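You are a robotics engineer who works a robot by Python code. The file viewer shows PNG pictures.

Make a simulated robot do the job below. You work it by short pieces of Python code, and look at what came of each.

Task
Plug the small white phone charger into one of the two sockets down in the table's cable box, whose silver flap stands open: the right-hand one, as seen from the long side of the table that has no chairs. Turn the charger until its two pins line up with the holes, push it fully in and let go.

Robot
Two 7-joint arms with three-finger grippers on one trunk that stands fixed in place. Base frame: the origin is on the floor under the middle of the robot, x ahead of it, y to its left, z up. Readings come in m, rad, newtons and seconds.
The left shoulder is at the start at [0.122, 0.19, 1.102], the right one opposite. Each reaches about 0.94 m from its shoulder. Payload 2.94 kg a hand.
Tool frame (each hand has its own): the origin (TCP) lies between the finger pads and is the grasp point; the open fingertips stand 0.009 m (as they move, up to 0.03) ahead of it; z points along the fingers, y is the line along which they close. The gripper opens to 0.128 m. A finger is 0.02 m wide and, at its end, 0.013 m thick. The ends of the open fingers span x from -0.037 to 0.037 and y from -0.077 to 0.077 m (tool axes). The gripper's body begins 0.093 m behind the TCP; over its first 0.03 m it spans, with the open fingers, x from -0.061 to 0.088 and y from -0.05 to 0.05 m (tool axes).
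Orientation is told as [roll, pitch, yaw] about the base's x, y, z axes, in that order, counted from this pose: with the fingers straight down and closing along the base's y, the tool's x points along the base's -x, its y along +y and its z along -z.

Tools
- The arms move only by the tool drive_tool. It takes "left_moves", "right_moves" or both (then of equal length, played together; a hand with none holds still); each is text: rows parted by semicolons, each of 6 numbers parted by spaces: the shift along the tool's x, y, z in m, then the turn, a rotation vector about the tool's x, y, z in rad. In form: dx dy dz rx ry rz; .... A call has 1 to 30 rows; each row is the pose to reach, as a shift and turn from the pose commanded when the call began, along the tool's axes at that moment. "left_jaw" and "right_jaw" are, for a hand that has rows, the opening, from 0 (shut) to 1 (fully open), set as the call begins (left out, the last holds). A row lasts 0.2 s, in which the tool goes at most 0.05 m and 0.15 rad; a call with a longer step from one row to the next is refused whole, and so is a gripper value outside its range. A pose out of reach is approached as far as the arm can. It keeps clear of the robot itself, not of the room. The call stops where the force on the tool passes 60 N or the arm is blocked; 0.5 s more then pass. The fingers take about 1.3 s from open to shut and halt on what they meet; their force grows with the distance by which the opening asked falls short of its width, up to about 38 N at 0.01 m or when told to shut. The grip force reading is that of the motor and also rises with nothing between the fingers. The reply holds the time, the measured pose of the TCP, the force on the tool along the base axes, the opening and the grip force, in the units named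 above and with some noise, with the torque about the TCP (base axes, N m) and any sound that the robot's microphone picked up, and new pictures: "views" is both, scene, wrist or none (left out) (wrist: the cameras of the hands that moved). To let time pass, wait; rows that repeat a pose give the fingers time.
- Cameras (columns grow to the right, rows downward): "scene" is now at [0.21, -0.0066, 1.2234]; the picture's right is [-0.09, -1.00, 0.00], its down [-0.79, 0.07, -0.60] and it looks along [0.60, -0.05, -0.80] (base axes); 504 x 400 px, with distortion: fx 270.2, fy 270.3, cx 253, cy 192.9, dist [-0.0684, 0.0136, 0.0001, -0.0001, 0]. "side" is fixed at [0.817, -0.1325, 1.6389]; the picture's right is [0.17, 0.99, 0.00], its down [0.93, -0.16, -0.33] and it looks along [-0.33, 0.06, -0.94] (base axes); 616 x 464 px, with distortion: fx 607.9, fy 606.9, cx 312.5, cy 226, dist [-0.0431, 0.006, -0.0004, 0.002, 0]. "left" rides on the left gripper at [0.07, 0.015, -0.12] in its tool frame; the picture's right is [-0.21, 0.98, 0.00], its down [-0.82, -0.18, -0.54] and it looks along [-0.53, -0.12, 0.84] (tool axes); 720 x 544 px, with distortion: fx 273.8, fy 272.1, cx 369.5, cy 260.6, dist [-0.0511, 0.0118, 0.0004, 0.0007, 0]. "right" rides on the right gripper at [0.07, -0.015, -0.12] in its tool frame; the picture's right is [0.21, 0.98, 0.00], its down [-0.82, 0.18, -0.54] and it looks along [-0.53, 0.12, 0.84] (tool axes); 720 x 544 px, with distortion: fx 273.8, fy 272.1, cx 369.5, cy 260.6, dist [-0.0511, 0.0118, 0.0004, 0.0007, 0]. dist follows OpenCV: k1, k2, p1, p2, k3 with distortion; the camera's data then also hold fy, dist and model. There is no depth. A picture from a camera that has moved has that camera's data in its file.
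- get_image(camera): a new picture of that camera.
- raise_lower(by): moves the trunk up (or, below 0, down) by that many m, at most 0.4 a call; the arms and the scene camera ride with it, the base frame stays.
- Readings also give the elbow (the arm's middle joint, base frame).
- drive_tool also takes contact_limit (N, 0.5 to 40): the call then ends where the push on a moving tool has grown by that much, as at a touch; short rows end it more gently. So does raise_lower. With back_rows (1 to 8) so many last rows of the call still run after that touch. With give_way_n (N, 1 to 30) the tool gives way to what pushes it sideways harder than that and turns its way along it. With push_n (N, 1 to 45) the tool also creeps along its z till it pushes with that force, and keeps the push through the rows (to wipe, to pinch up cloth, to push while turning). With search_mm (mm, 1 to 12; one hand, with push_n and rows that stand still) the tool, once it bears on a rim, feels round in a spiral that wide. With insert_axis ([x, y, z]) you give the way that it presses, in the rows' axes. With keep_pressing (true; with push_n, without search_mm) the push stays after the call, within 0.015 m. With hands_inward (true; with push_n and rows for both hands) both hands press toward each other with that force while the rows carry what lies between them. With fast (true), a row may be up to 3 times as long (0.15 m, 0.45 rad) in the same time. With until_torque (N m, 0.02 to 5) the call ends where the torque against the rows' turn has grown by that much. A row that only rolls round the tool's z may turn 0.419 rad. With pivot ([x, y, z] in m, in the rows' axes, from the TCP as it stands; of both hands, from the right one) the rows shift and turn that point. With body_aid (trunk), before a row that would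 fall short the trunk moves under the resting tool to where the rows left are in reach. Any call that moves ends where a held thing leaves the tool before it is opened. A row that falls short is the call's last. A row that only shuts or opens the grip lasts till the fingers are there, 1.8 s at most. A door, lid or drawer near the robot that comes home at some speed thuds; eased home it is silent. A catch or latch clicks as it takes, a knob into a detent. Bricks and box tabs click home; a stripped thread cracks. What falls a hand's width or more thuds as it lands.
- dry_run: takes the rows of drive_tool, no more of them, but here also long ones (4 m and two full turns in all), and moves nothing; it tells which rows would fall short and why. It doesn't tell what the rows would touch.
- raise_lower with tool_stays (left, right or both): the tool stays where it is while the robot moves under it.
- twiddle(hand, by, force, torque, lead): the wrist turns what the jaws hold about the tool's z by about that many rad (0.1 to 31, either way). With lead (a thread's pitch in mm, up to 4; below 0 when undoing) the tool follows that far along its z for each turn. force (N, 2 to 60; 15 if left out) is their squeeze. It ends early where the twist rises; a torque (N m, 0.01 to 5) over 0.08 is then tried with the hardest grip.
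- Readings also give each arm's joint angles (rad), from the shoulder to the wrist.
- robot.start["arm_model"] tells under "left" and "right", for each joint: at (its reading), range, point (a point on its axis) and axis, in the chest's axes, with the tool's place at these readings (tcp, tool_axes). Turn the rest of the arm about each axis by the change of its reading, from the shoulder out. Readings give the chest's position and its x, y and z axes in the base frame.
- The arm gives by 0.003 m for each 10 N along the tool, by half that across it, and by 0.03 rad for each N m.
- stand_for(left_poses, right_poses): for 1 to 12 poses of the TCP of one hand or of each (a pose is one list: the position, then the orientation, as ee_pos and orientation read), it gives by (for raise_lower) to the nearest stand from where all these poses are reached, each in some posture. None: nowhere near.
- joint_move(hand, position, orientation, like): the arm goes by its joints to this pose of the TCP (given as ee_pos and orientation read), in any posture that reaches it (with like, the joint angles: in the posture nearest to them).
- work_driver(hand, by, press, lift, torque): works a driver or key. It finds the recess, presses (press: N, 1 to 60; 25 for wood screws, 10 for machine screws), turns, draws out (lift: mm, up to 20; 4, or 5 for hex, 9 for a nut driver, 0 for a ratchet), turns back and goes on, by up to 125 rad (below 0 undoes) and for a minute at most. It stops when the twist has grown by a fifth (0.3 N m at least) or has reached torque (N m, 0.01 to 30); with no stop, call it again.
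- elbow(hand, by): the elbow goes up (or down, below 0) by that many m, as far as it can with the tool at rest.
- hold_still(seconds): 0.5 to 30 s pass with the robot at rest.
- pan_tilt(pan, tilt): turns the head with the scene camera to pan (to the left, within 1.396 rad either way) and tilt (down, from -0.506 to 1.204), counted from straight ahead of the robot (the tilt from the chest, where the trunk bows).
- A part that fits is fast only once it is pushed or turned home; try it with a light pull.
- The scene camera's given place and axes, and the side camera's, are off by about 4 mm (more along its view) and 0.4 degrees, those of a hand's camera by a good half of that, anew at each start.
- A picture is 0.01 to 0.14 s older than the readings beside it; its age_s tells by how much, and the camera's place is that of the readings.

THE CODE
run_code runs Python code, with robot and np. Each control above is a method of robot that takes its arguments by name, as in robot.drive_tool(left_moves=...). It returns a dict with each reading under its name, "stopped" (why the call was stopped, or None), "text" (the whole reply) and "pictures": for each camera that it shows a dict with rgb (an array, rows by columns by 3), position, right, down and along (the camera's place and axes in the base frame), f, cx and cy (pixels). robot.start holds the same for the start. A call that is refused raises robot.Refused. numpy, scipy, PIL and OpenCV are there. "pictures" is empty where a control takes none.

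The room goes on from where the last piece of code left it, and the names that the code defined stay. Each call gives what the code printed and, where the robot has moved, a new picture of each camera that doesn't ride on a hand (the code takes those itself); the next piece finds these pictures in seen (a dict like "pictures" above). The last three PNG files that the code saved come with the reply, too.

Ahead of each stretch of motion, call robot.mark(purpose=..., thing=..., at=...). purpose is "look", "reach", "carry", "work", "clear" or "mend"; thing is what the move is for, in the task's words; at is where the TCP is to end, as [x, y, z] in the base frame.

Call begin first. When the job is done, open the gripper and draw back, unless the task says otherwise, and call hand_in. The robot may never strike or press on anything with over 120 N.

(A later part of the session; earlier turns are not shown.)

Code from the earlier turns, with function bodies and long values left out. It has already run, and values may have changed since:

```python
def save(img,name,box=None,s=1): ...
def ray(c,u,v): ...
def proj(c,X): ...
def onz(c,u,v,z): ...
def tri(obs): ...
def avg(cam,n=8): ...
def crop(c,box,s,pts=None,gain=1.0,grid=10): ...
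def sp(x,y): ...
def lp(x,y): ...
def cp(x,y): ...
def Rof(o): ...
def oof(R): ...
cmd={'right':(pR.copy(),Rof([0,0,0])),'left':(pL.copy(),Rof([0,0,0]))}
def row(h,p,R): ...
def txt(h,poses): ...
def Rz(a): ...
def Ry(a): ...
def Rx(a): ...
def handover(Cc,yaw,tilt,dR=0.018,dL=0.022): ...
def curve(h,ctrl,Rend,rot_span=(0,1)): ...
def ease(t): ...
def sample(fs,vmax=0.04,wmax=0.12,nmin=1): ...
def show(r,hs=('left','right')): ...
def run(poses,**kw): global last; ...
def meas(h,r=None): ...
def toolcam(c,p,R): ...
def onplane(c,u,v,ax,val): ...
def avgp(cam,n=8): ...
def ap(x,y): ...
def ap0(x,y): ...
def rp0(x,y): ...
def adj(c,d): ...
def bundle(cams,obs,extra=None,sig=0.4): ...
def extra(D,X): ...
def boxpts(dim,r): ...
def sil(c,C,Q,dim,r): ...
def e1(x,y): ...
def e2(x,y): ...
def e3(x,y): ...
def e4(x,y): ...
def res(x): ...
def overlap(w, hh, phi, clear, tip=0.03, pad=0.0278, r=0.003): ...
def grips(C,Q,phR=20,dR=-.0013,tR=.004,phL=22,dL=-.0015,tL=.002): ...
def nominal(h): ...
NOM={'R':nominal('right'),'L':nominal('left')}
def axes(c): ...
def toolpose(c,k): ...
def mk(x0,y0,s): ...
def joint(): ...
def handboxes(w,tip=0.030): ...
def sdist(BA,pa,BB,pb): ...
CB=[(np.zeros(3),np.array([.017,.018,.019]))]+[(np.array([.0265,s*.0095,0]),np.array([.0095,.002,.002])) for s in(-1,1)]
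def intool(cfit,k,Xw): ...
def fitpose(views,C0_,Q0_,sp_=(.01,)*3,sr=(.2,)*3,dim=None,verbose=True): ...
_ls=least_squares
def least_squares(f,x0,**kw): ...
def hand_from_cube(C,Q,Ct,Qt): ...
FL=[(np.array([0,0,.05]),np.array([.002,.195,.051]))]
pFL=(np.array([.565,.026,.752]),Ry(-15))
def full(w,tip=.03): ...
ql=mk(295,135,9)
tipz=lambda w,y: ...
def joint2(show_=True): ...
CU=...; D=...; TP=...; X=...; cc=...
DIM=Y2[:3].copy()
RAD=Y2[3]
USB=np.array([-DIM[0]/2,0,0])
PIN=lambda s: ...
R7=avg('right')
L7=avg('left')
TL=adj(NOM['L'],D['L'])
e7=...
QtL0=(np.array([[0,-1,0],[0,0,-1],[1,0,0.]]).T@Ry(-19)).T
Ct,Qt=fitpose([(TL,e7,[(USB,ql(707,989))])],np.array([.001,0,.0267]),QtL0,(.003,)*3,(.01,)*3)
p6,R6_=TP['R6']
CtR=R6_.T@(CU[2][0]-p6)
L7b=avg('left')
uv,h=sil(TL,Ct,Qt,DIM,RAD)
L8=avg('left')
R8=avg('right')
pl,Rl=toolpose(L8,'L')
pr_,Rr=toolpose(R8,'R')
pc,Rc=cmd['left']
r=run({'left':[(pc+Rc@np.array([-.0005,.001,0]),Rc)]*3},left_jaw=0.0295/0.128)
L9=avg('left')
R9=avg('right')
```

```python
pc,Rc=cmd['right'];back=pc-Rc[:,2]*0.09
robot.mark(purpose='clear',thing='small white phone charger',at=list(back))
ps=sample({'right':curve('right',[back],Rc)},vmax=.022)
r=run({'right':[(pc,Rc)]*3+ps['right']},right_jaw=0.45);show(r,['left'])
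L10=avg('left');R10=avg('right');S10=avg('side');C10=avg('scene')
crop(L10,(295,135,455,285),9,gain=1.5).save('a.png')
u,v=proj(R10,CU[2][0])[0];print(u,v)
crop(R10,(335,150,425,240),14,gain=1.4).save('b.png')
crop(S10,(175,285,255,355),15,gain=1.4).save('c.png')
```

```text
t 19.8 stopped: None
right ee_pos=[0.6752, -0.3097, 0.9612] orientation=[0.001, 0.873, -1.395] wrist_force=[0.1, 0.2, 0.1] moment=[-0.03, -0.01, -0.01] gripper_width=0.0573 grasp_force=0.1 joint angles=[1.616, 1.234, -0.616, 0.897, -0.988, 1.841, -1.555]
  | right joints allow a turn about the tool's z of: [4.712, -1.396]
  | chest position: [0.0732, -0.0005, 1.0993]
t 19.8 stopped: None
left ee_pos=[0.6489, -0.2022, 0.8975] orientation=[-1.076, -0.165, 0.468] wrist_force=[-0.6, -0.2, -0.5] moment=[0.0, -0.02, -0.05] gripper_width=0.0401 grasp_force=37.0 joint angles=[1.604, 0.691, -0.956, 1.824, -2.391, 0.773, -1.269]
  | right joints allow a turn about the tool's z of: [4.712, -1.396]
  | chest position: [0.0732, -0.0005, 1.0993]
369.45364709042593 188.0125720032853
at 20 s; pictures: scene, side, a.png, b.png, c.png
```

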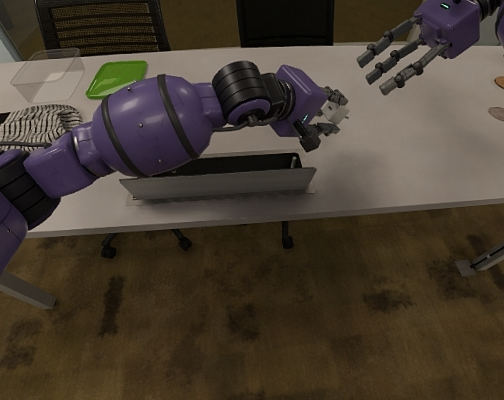

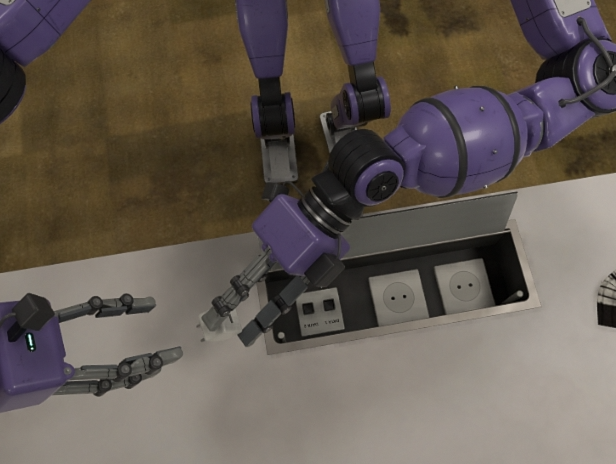

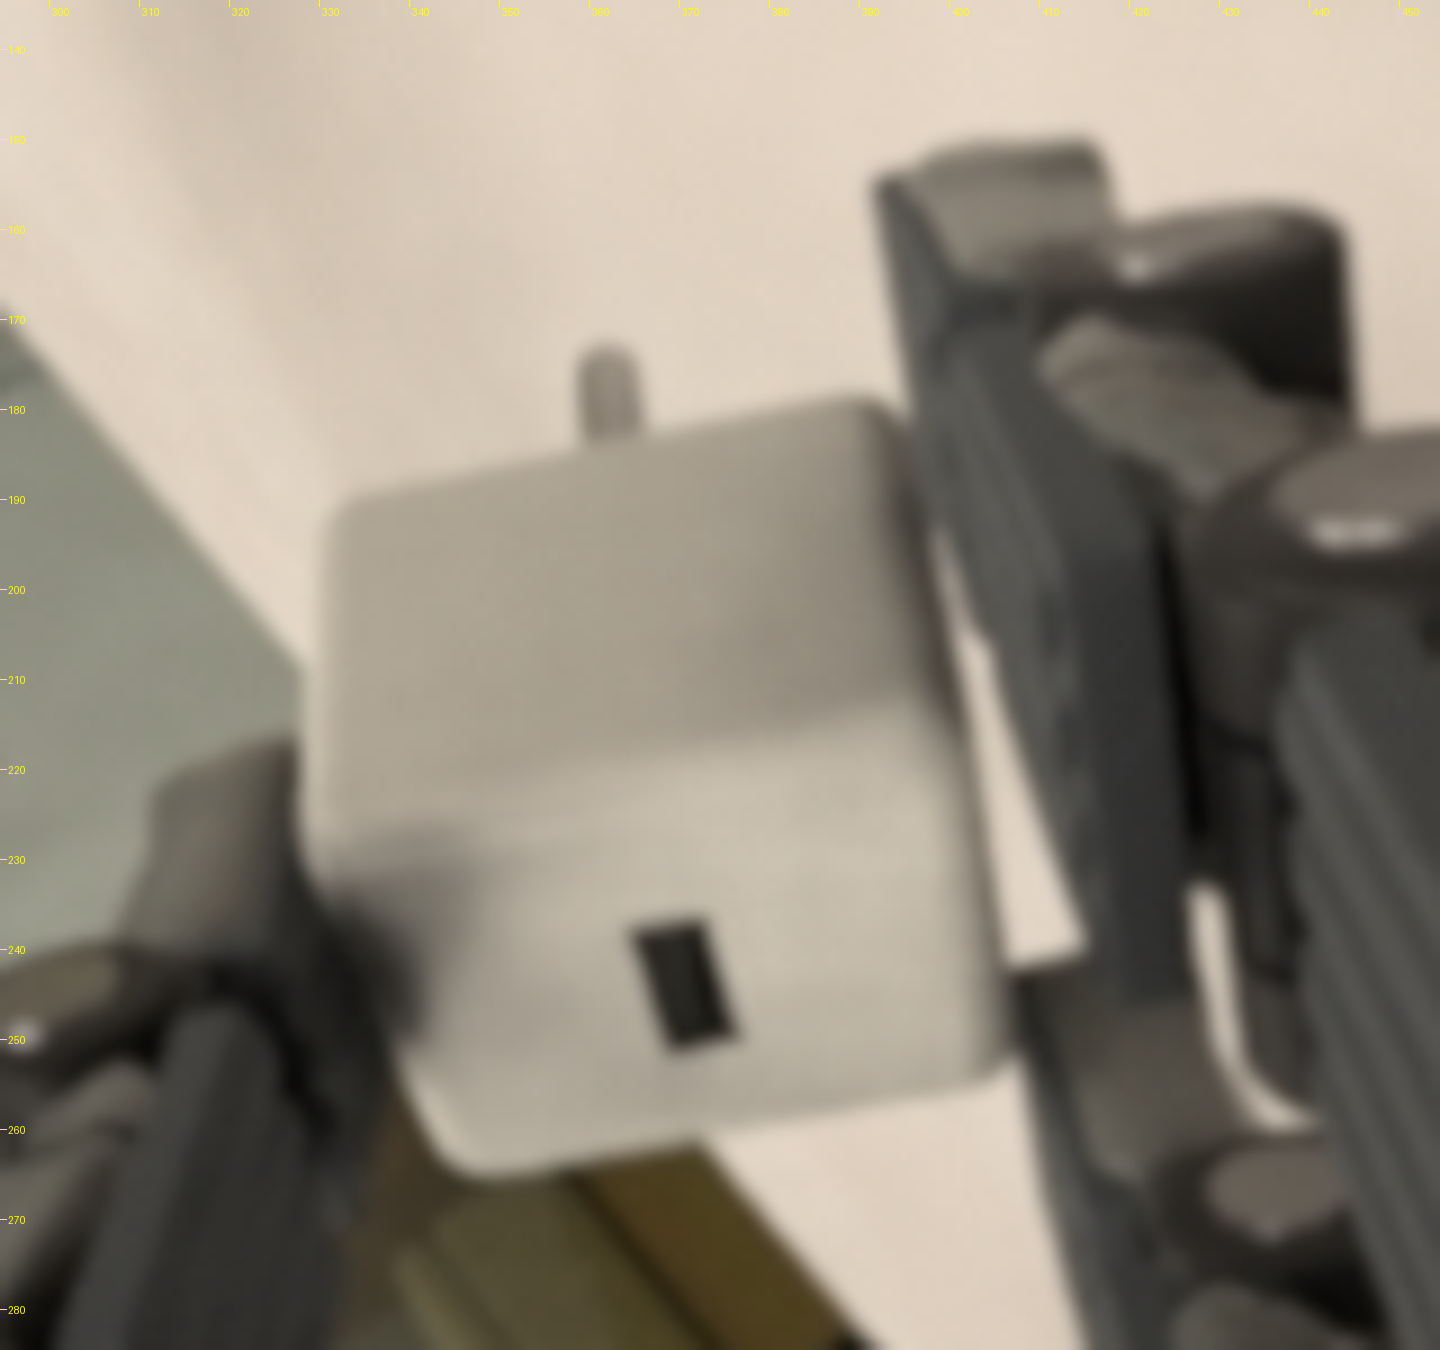

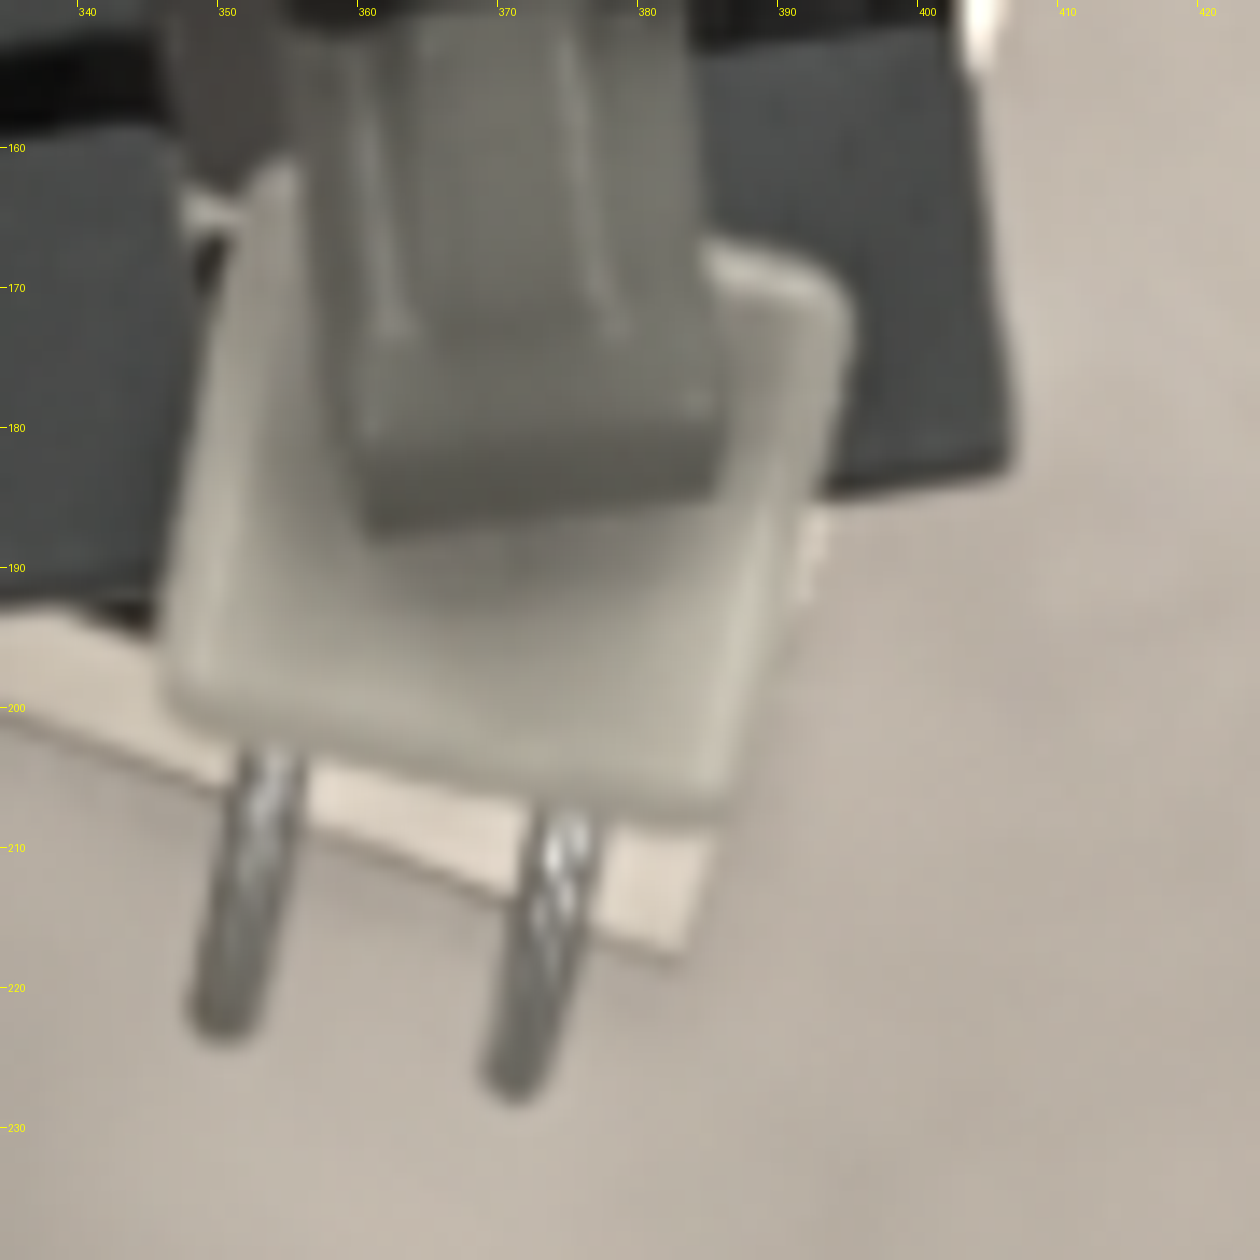

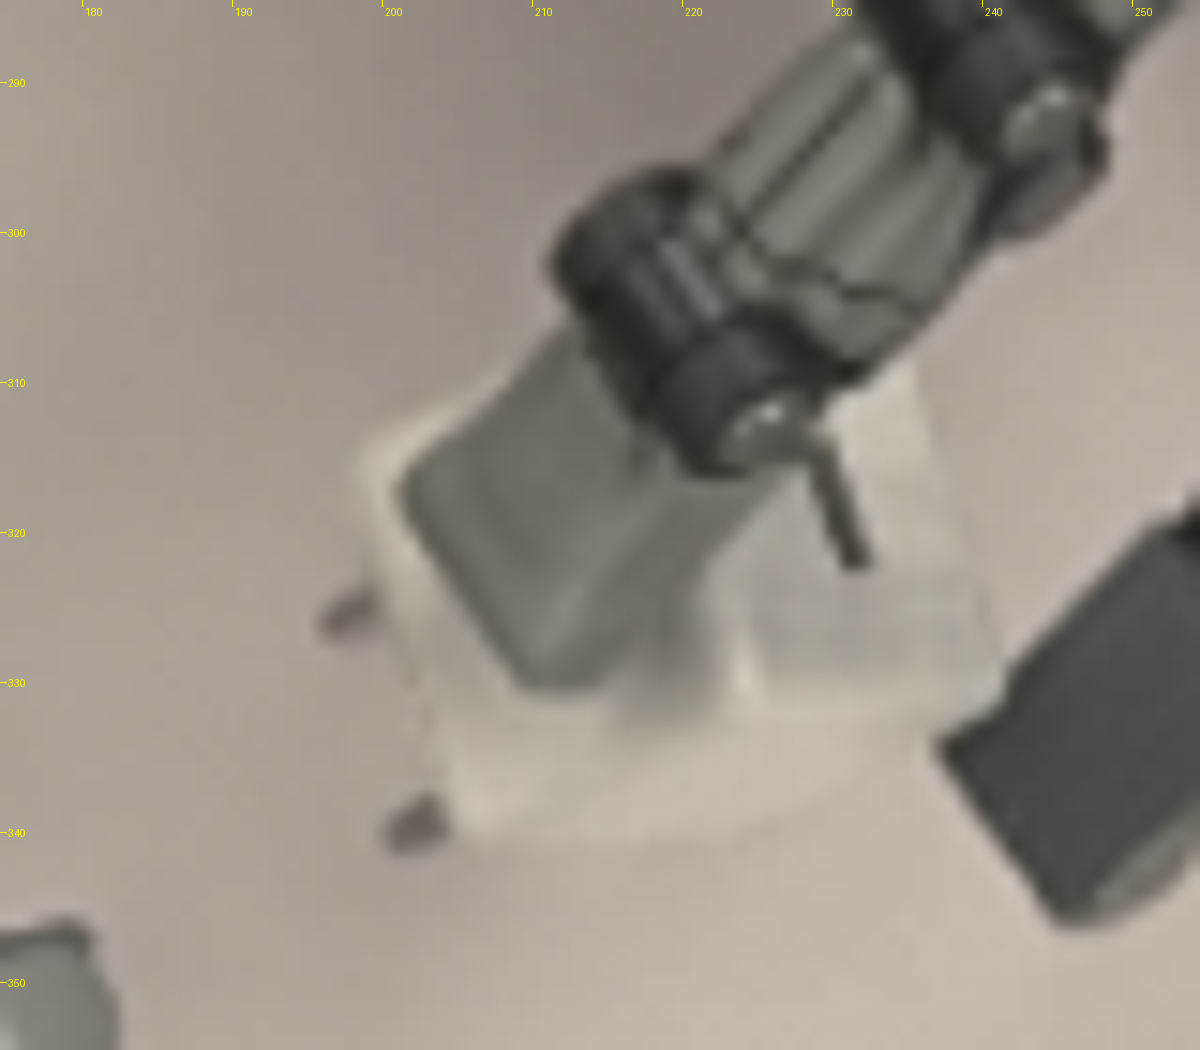

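```python
DIM=np.array([.034,.036,.040]);USB=np.array([-DIM[0]/2,0,0]);PC=lambda s:np.array([DIM[0]/2+.017,s*.0095,0])
e10=[ql(*p) for p in [(400,486),(520,464),(720,422),(840,397),(330,525),(313,640),(298,780),(310,880),(415,1115),(490,1178),(620,1156),(780,1124),(940,1093),(995,1075),(993,880),(965,700)]]
CtL,QtL=fitpose([(TL,e10,[(USB,ql(684,986)),(PC(-1),ql(607,373))])],np.array([.001,0,.0267]),QtL0,(.003,)*3,(.008,.008,.02))
print(CtL,QtL)
qq=mk(335,150,14);qs2=mk(175,285,15)
pl,Rl=toolpose(L10,'L')
Cw,Qw=fitpose([(adj(R10,D['R']),[qq(*p) for p in [(225,250),(190,440),(160,620),(400,775),(650,828),(835,440),(852,320),(760,250),(275,162)]],[(PC(-1),qq(224,1012)),(PC(1),qq(516,1070))]),(cc['S0'],[],[(PC(-1),qs2(338,622)),(PC(1),qs2(404,834))])],pl+Rl@CtL,Rl@QtL,(.003,)*3,(.008,.008,.03))
Hc=(X['h1']+X['h2'])/2;Qf=Rz(0.1)@Ry(90)
Cf=Hc+[0,0,.017];gf=hand_from_cube(Cf,Qf,CtL,QtL);print(Hc,gf[0],oof(gf[1]))
TB=[(np.array([.678+.15,0,.70]),np.array([.15,.8,.0535])),(np.array([.567-.04,0,.70]),np.array([.04,.8,.0535])),(np.array([.62,-.167-.3,.70]),np.array([.1,.3,.0535])),(np.array([.62,.219+.3,.70]),np.array([.1,.3,.0535]))];I_=(np.zeros(3),np.eye(3))
above=gf[0]+[0,0,.10]
p0=cmd['left'][0]
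path=sample({'left':curve('left',[p0+[0,.10,.02],above+[.005,0,.09],above],gf[1],(0,.92))},vmax=.03,wmax=.1)
allp=path['left']+[(gf[0]+[0,0,z],gf[1]) for z in(.07,.04,.02,0)]
print(len(path['left']))
print([round(float(sdist(full(.04),P_,FL,pFL)),3) for P_ in allp])
print([round(float(sdist(full(.04),P_,TB,I_)),3) for P_ in allp])
print([round(float(sdist(CB,(P_[0]+P_[1]@CtL,P_[1]@QtL),TB,I_)),3) for P_ in allp])
print([round(float(sdist(full(.04),P_,full(.058),cmd['right'])),3) for P_ in allp])
print(robot.dry_run(left_moves=txt('left',allp))['text'])
```

```text
dx [-0.0005 -0.0004  0.0018] drot [ 0.1166  0.0327 -0.4613] sd [0.0002 0.0001 0.0005 0.0066 0.0052 0.0111] [ 0.6 -0.2 -0.3 -0.4 -2.  -1.3  0.8  0.5  1.7  0.3  0.5 -0.3 -0.8 -0.7
  0.2  0.3 -0.3  0.4  0.3  0.9]
[ 0.0005 -0.0004  0.0285] [[ 0.3332 -0.9429  0.0021]
 [ 0.0006 -0.002  -1.    ]
 [ 0.9429  0.3332 -0.0001]]
dx [-0.0024 -0.0002  0.0015] drot [-0.008  -0.0384  0.4171] sd [0.0002 0.0004 0.0007 0.0078 0.0076 0.0078] [ 0.6  0.5 -0.1 -0.8 -0.6  0.5 -0.4 -0.8 -1.5  0.1  0.9  0.3  1.   0.8
 -0.6  0.4 -0.8]
[0.6238 0.0395 0.677 ] [0.6234 0.0305 0.7211] [-0.0006 -0.3397  1.5748]
25
[0.043, 0.047, 0.052, 0.054, 0.055, 0.057, 0.059, 0.062, 0.064, 0.063, 0.061, 0.059, 0.056, 0.054, 0.051, 0.048, 0.045, 0.043, 0.041, 0.04, 0.038, 0.036, 0.033, 0.031, 0.03, 0.023, 0.016, 0.011, 0.006]
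[0.098, 0.099, 0.1, 0.102, 0.104, 0.105, 0.107, 0.111, 0.114, 0.114, 0.115, 0.113, 0.109, 0.104, 0.099, 0.093, 0.087, 0.08, 0.072, 0.065, 0.057, 0.051, 0.044, 0.039, 0.036, 0.022, 0.015, 0.015, 0.006]
[0.108, 0.108, 0.108, 0.108, 0.108, 0.108, 0.107, 0.105, 0.102, 0.099, 0.095, 0.091, 0.086, 0.082, 0.077, 0.072, 0.067, 0.063, 0.06, 0.057, 0.056, 0.053, 0.048, 0.045, 0.042, 0.035, 0.035, 0.035, 0.035]
[0.061, 0.066, 0.072, 0.079, 0.087, 0.097, 0.109, 0.124, 0.138, 0.153, 0.166, 0.166, 0.166, 0.167, 0.165, 0.163, 0.161, 0.157, 0.152, 0.146, 0.142, 0.142, 0.144, 0.145, 0.146, 0.154, 0.144, 0.138, 0.134]
every row is in reach
at 20 s; pictures: scene, side
```

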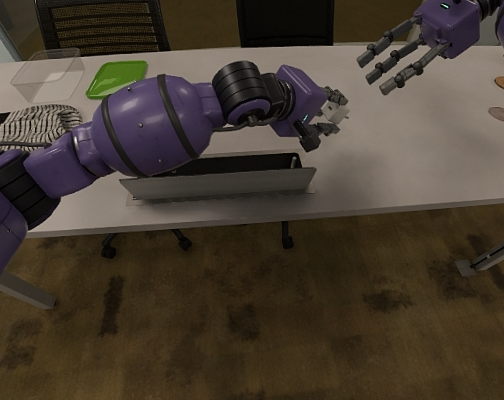

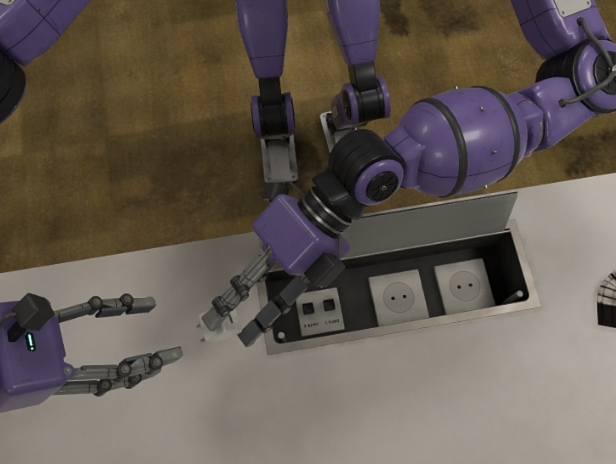

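```python
robot.mark(purpose='carry',thing='small white phone charger',at=list(gf[0]+[0,0,.025]))
path=sample({'left':curve('left',[p0+[0,.10,.02],above+[.005,0,.09],above],gf[1],(0,.92))},vmax=.035,wmax=.125)
r=run(path);print(r['left_elbow'])
L11=avg('left');R11=avg('right');S11=avg('side');C11=avg('scene')
uv,h=sil(TL,CtL,QtL,DIM,RAD);SILL=list(uv[h.vertices])
crop(L11,(280,90,460,280),7,SILL+list(proj(adj(L11,D['L']),[X[k] for k in ['h1','h2','s1_nr','s1_nl','s1_fr','s1_fl']])),gain=1.5).save('a.png')
crop(L11,(0,0,720,400),2,gain=1.5,grid=50).save('b.png')
crop(R11,(200,0,560,260),4,gain=1.5,grid=50).save('c.png')
```

```text
t 24.3 stopped: None
left ee_pos=[0.6223, 0.0298, 0.8201] orientation=[0.0, -0.337, 1.577] wrist_force=[0.7, 0.5, -0.6] moment=[-0.01, 0.01, -0.03] gripper_width=0.0401 grasp_force=37.1 joint angles=[2.066, 0.717, -1.443, 1.489, -1.682, 1.742, -0.339]
  | left joints allow a turn about the tool's z of: [1.047, -3.316]
  | chest position: [0.0729, -0.0006, 1.0998]
[0.484, 0.2525, 1.0949]
at 24 s; pictures: scene, side, a.png, b.png, c.png
```

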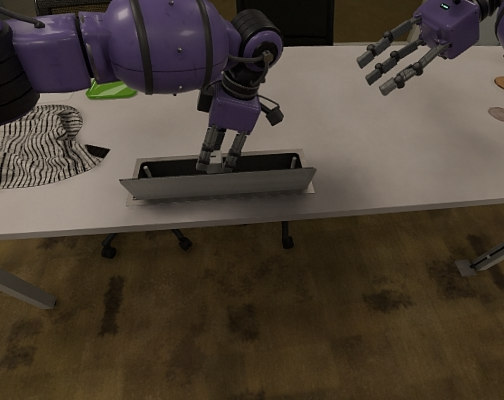

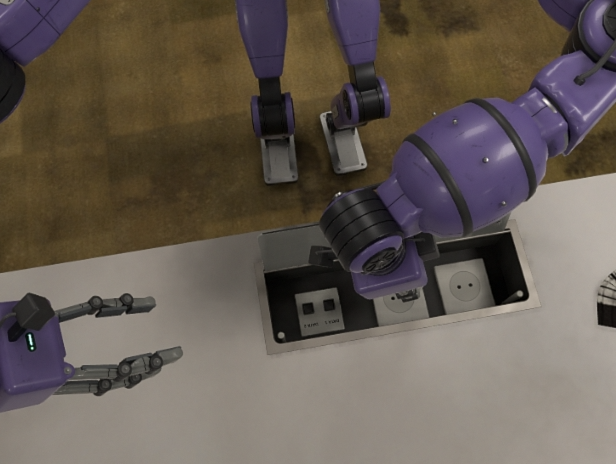

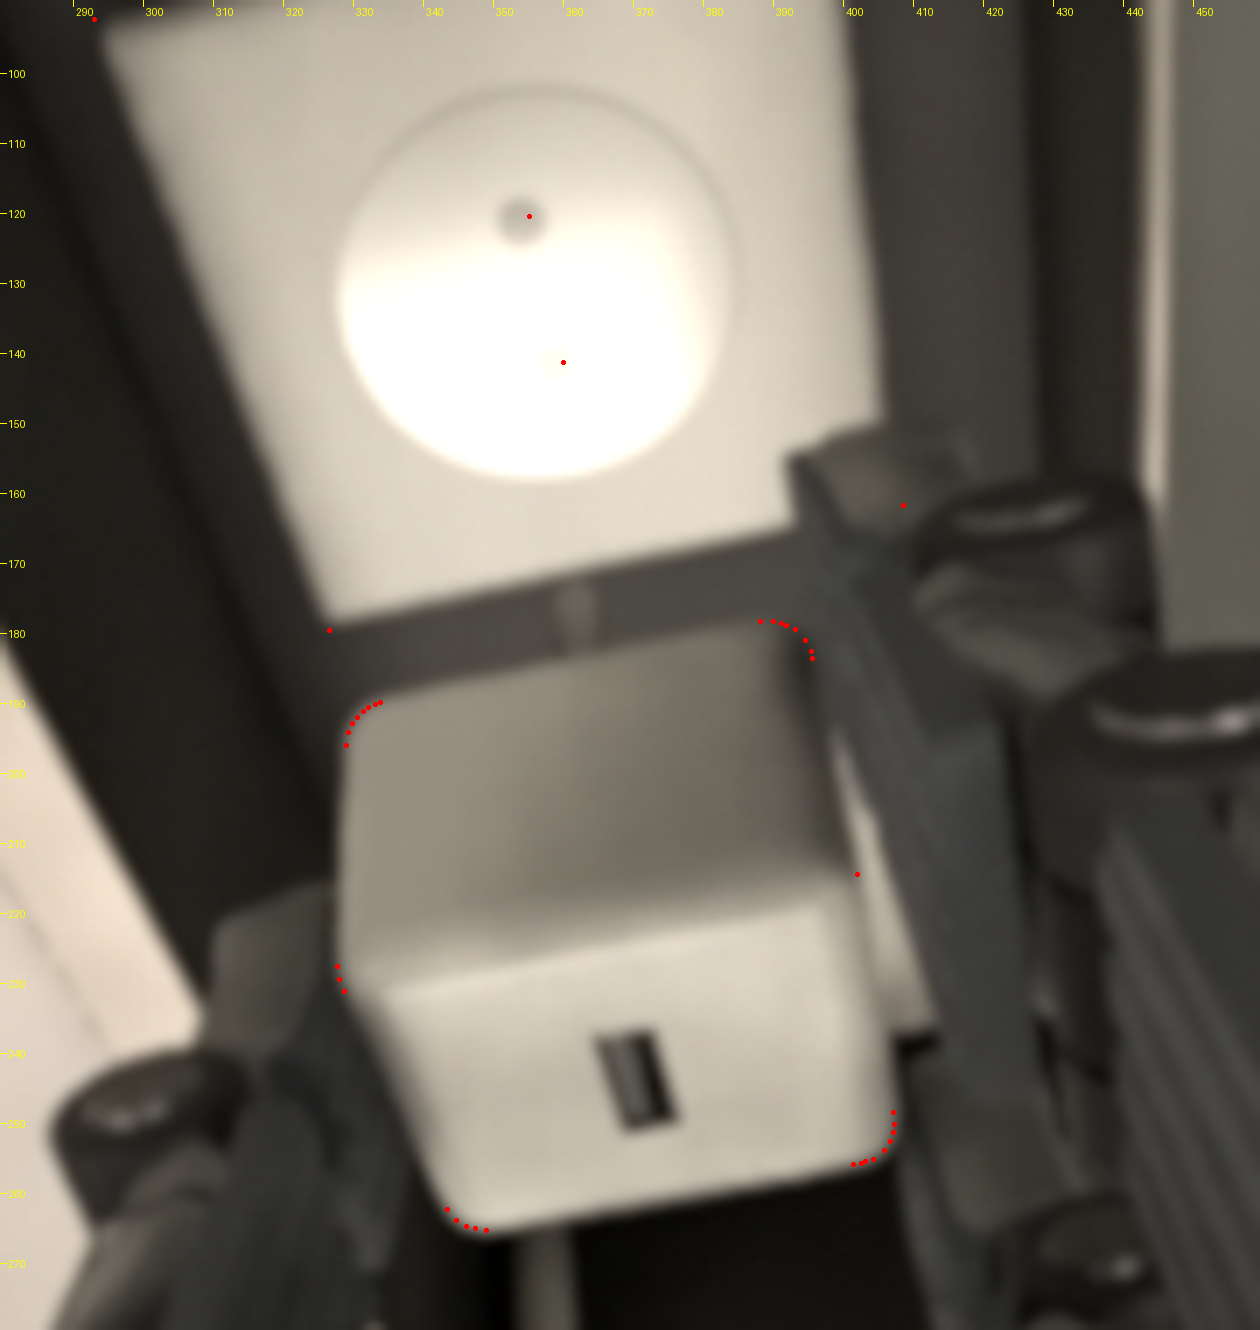

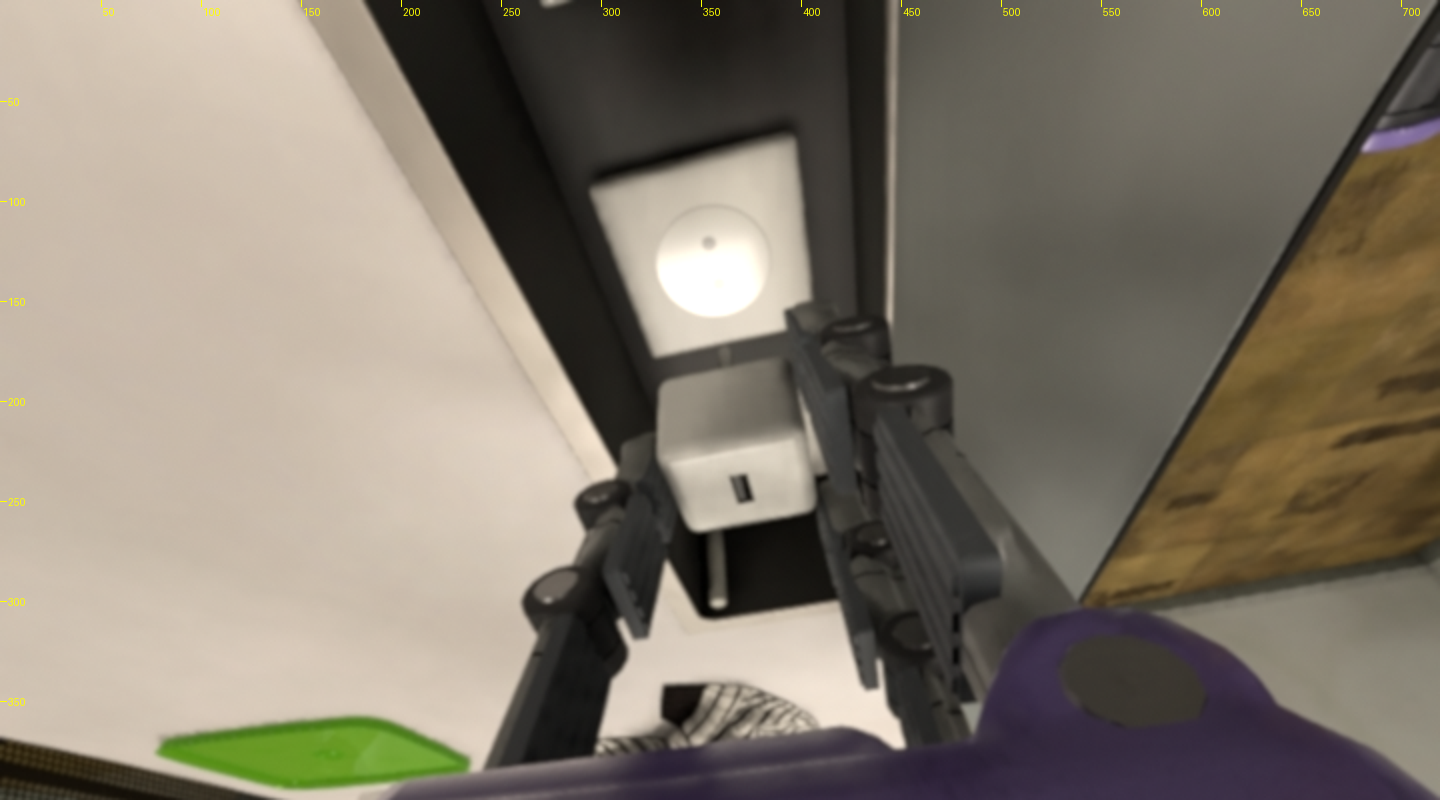

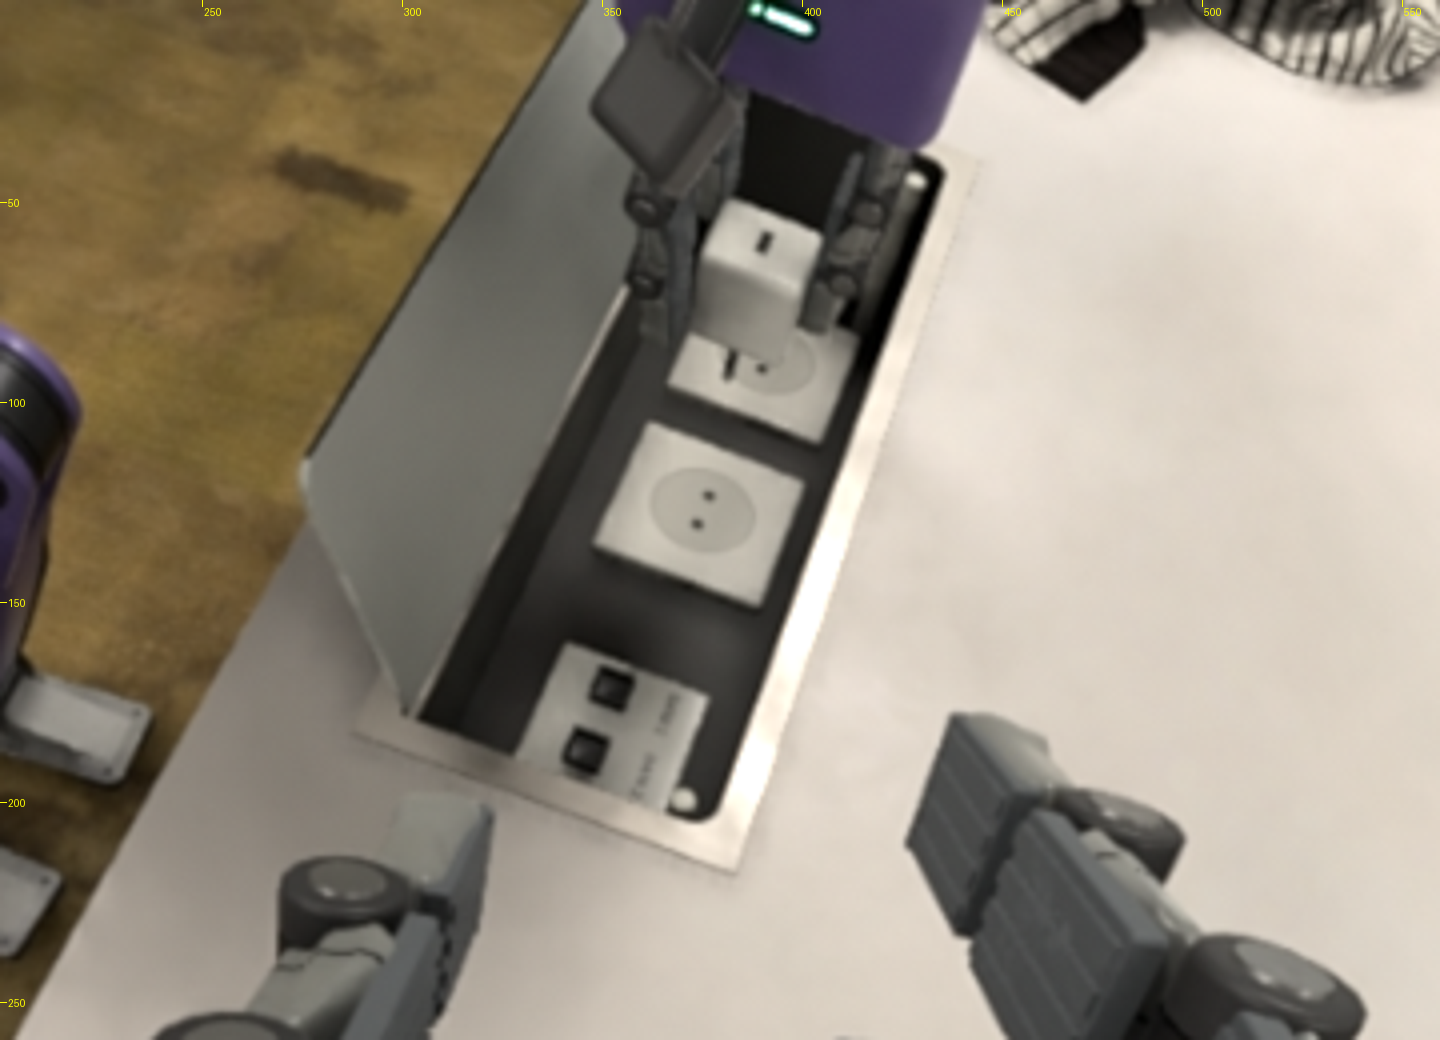

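```python
q=mk(280,90,7);c11=adj(L11,D['L'])
h1=onz(c11,*q(521,220),.677);h2=onz(c11,*q(556,364),.677);print(h1,h2)
pl,Rl=toolpose(L11,'L');print(pl,oof(Rl),cmd['left'][0])
Cn=pl+Rl@CtL;Qn=Rl@QtL;print([Cn+Qn@PIN(s) for s in(-1,1)],Qn)
d=h1+[0,0,.005]-(Cn+Qn@PIN(-1));print(d)
tgt=cmd['left'][0]+d*[.7,.7,1]
r=run(sample({'left':curve('left',[tgt],cmd['left'][1])},vmax=.014));print(r['left_elbow'])
L12=avg('left');R12=avg('right')
crop(L12,(310,120,420,230),11,SILL+list(proj(adj(L12,D['L']),[h1,h2])),gain=1.3).save('a.png')
crop(L12,(150,20,600,380),3,gain=1.5,grid=50).save('b.png')
crop(R12,(310,50,450,180),9,gain=1.5,grid=10).save('c.png')
```

```text
[0.6248 0.0301 0.677 ] [0.6249 0.049  0.677 ]
[0.6215 0.0308 0.8188] [ 0.0004 -0.3374  1.5771] [0.6234 0.0305 0.8211]
[array([0.6218, 0.0302, 0.7558]), array([0.6218, 0.0492, 0.7557])] [[-0.0009 -0.0044  1.    ]
 [-0.0023  1.      0.0044]
 [-1.     -0.0022 -0.0009]]
[ 0.003  -0.0001 -0.0738]
t 26.1 stopped: None
left ee_pos=[0.6248, 0.0292, 0.7461] orientation=[-0.002, -0.338, 1.577] wrist_force=[0.2, 0.5, -0.6] moment=[0.02, -0.02, -0.02] gripper_width=0.0401 grasp_force=37.1 joint angles=[1.974, 0.663, -1.491, 1.417, -1.765, 1.644, -0.349]
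  | left joints allow a turn about the tool's z of: [2.618, -3.491]
  | chest position: [0.0725, 0.0003, 1.0999]
[0.4803, 0.2424, 1.0555]
at 26 s; pictures: scene, side, a.png, b.png, c.png
```

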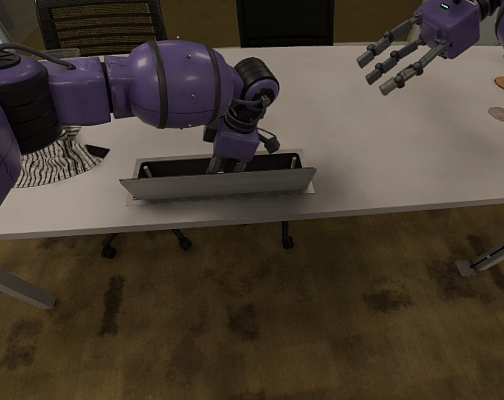

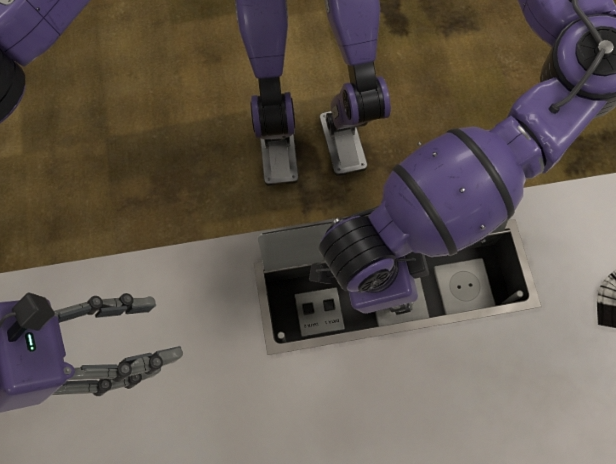

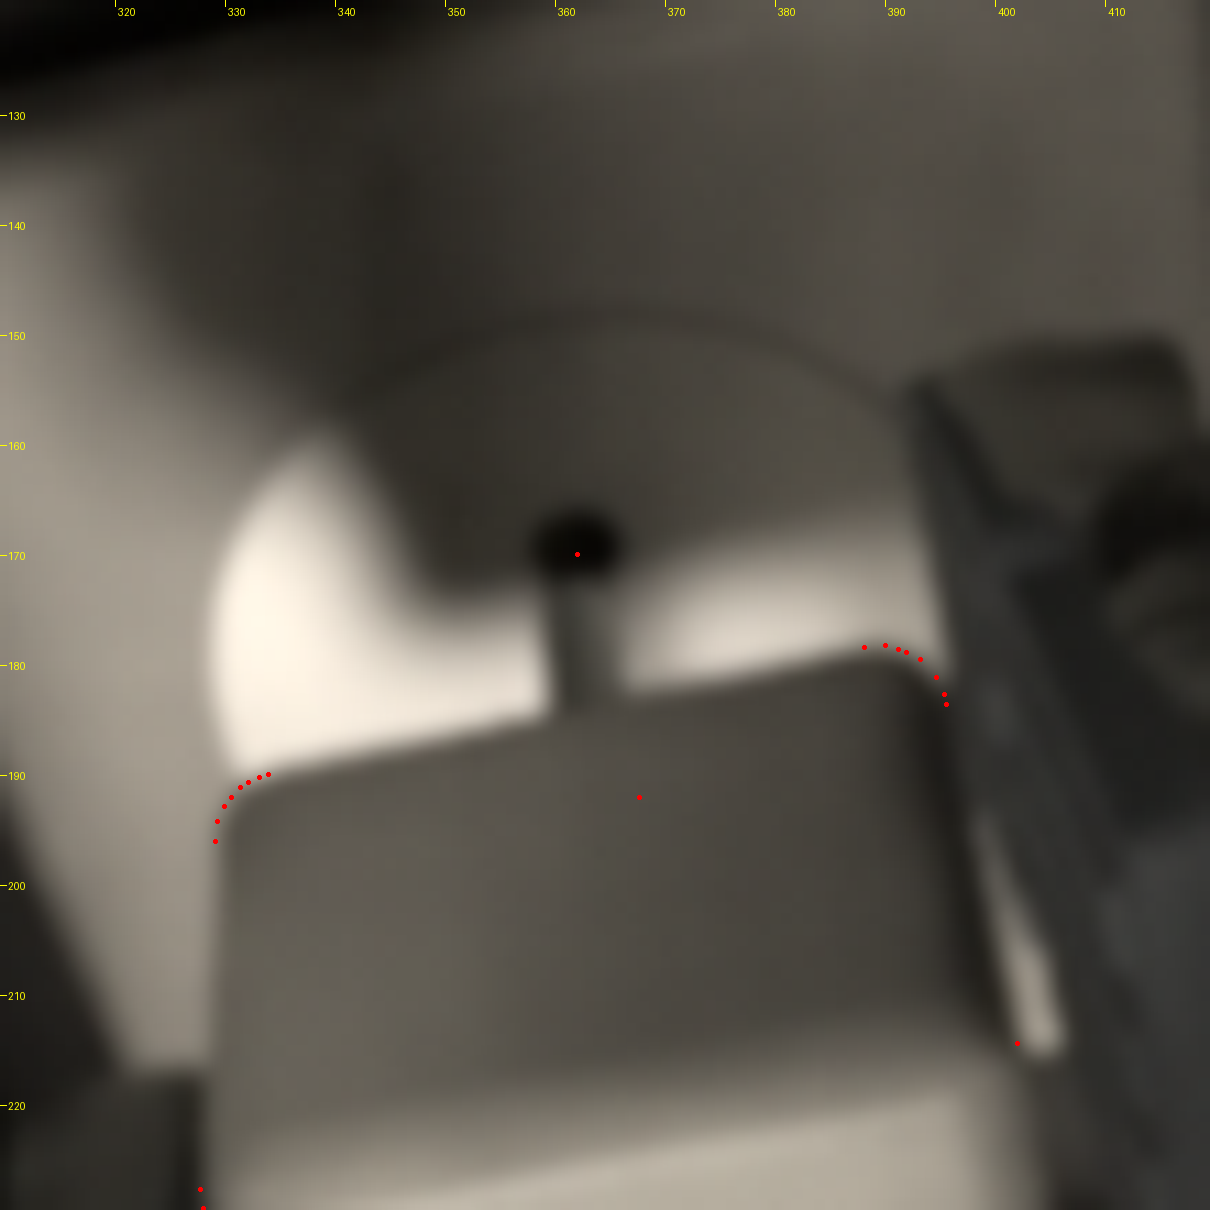

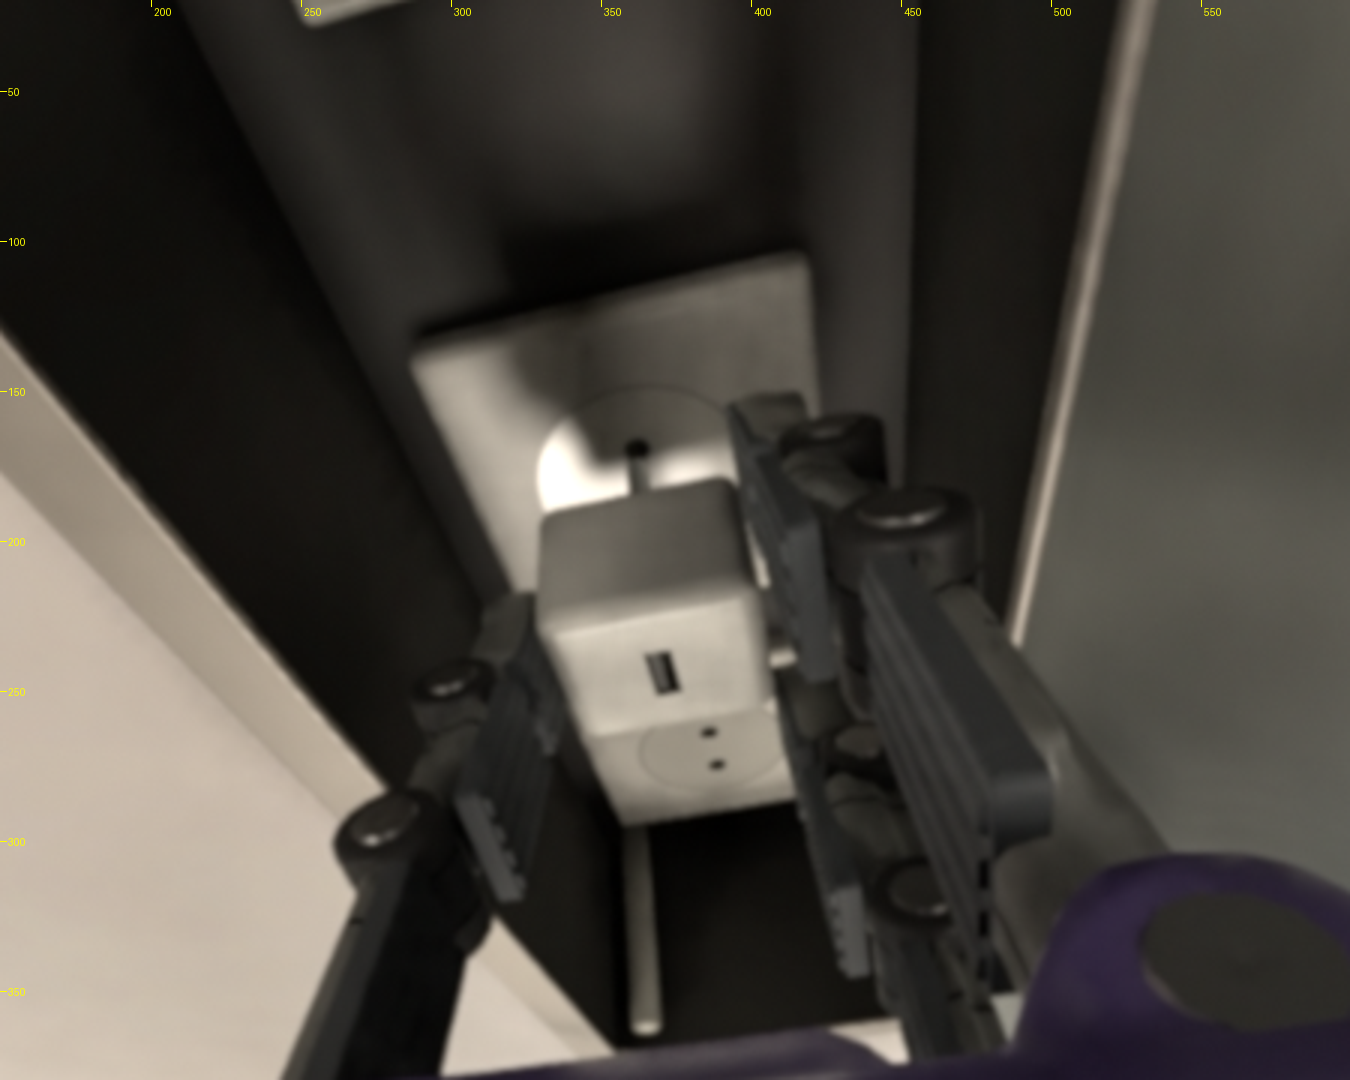

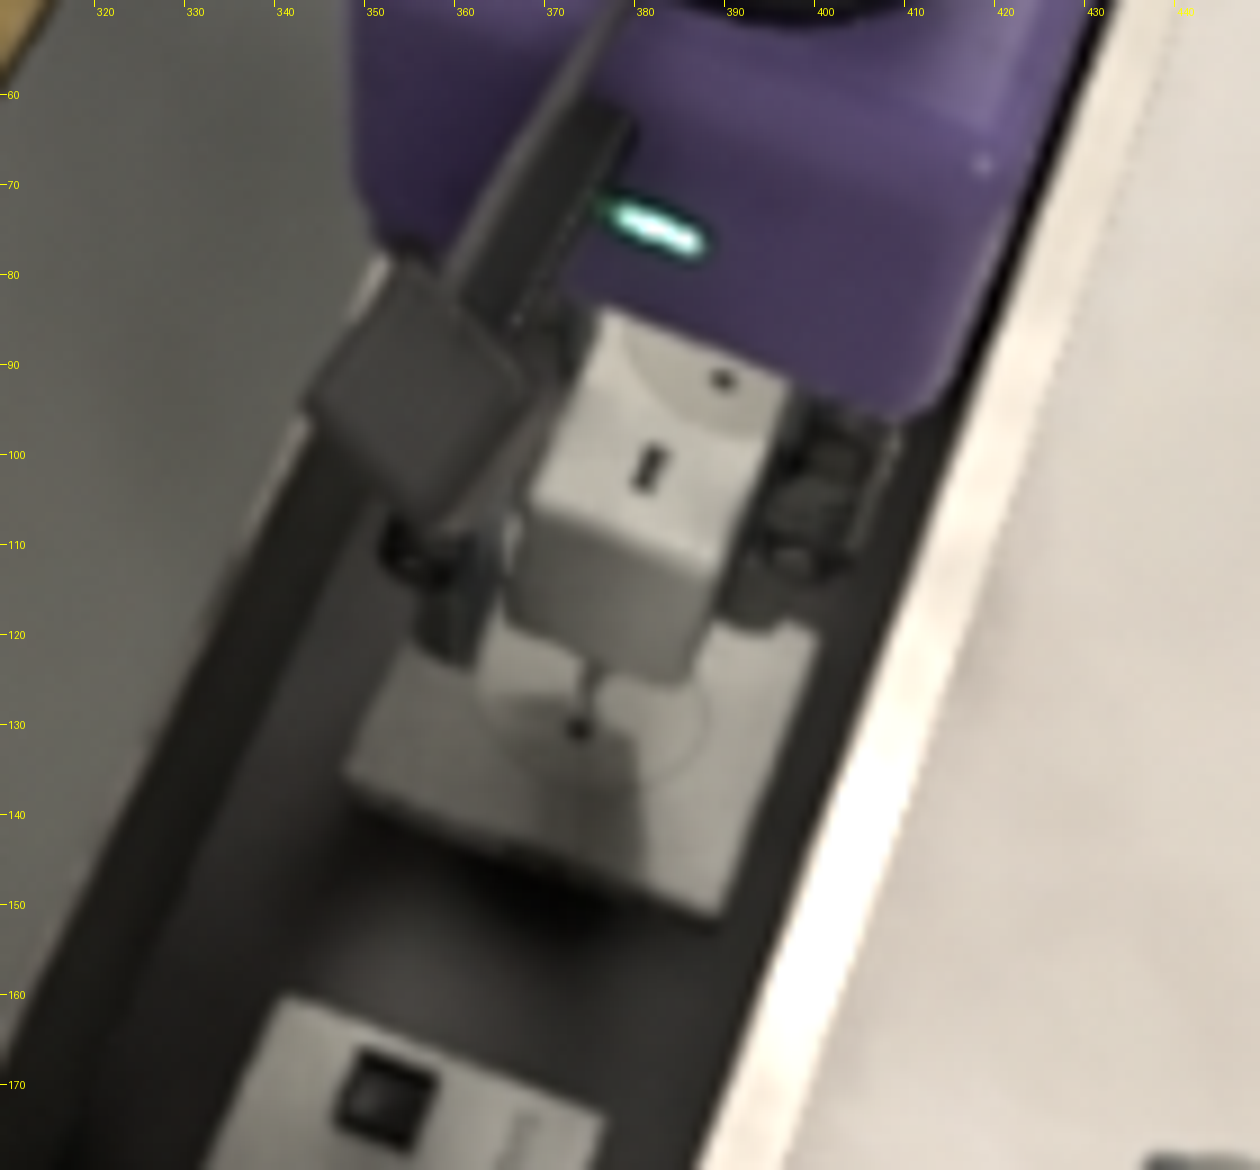

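```python
q=mk(310,120,11);qb=mk(150,20,3);c12=adj(L12,D['L'])
o12={'h1':q(577,548),'h3':qb(709,733),'h4':qb(717,765),'s1_fr':qb(409,357),'s1_nr':qb(806,254),'data_fl':qb(307,28)}
for k,v in o12.items(): print(k,onz(c12,*v,X[k][2])-X[k])
def res(x):
    c=adj(c12,x); return np.r_[np.concatenate([(proj(c,X[k])[0]-v)/(.3 if k[0]=='h' else 1.0) for k,v in o12.items()]),x[:3]/.0015,x[3:]/.003]
s=_ls(res,np.zeros(6),x_scale=.001);print(s.x,s.fun.round(1))
cf=adj(c12,s.x);Rl=axes(cf)@axes(TL).T;pl=cf['position']-Rl@TL['position']
Cn=pl+Rl@CtL;Qn=Rl@QtL
print([Cn+Qn@PIN(s_)-X[k] for s_,k in((-1,'h1'),(1,'h2'))],Qn)
print(tri([(c11,*mk(280,90,7)(521,220)),(c12,*o12['h1'])]))
crop(L12,(340,150,385,195),24,list(proj(TL,[CtL+QtL@(PC(-1)+[k,0,0]) for k in(-.01,-.005,0,.002,.007)])),gain=2.5).save('a.png')
```

```text
h1 [ 0.001  -0.0002  0.    ]
h3 [ 0.0014 -0.0013  0.    ]
h4 [ 0.0015 -0.0019  0.    ]
s1_fr [-0.0009  0.0003  0.    ]
s1_nr [ 0.0023 -0.001   0.    ]
data_fl [0.0001 0.0015 0.    ]
[ 0.0008  0.0014 -0.0028  0.0024  0.002  -0.001 ] [-0.1  0.2  0.2 -0.7  0.7 -0.  -1.9  0.2  1.4  2.1 -0.7 -0.8  0.5  0.9
 -1.9  0.8  0.7 -0.3]
[array([ 0.0001, -0.0013,  0.0079]), array([-0.0002, -0.0014,  0.0078])] [[-0.0018 -0.006   0.9999]
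 [-0.0051  1.      0.0059]
 [-1.     -0.005  -0.0019]]
(array([0.6249, 0.0311, 0.6749]), [0.0, 0.0])
at 26 s; pictures: a.png
```

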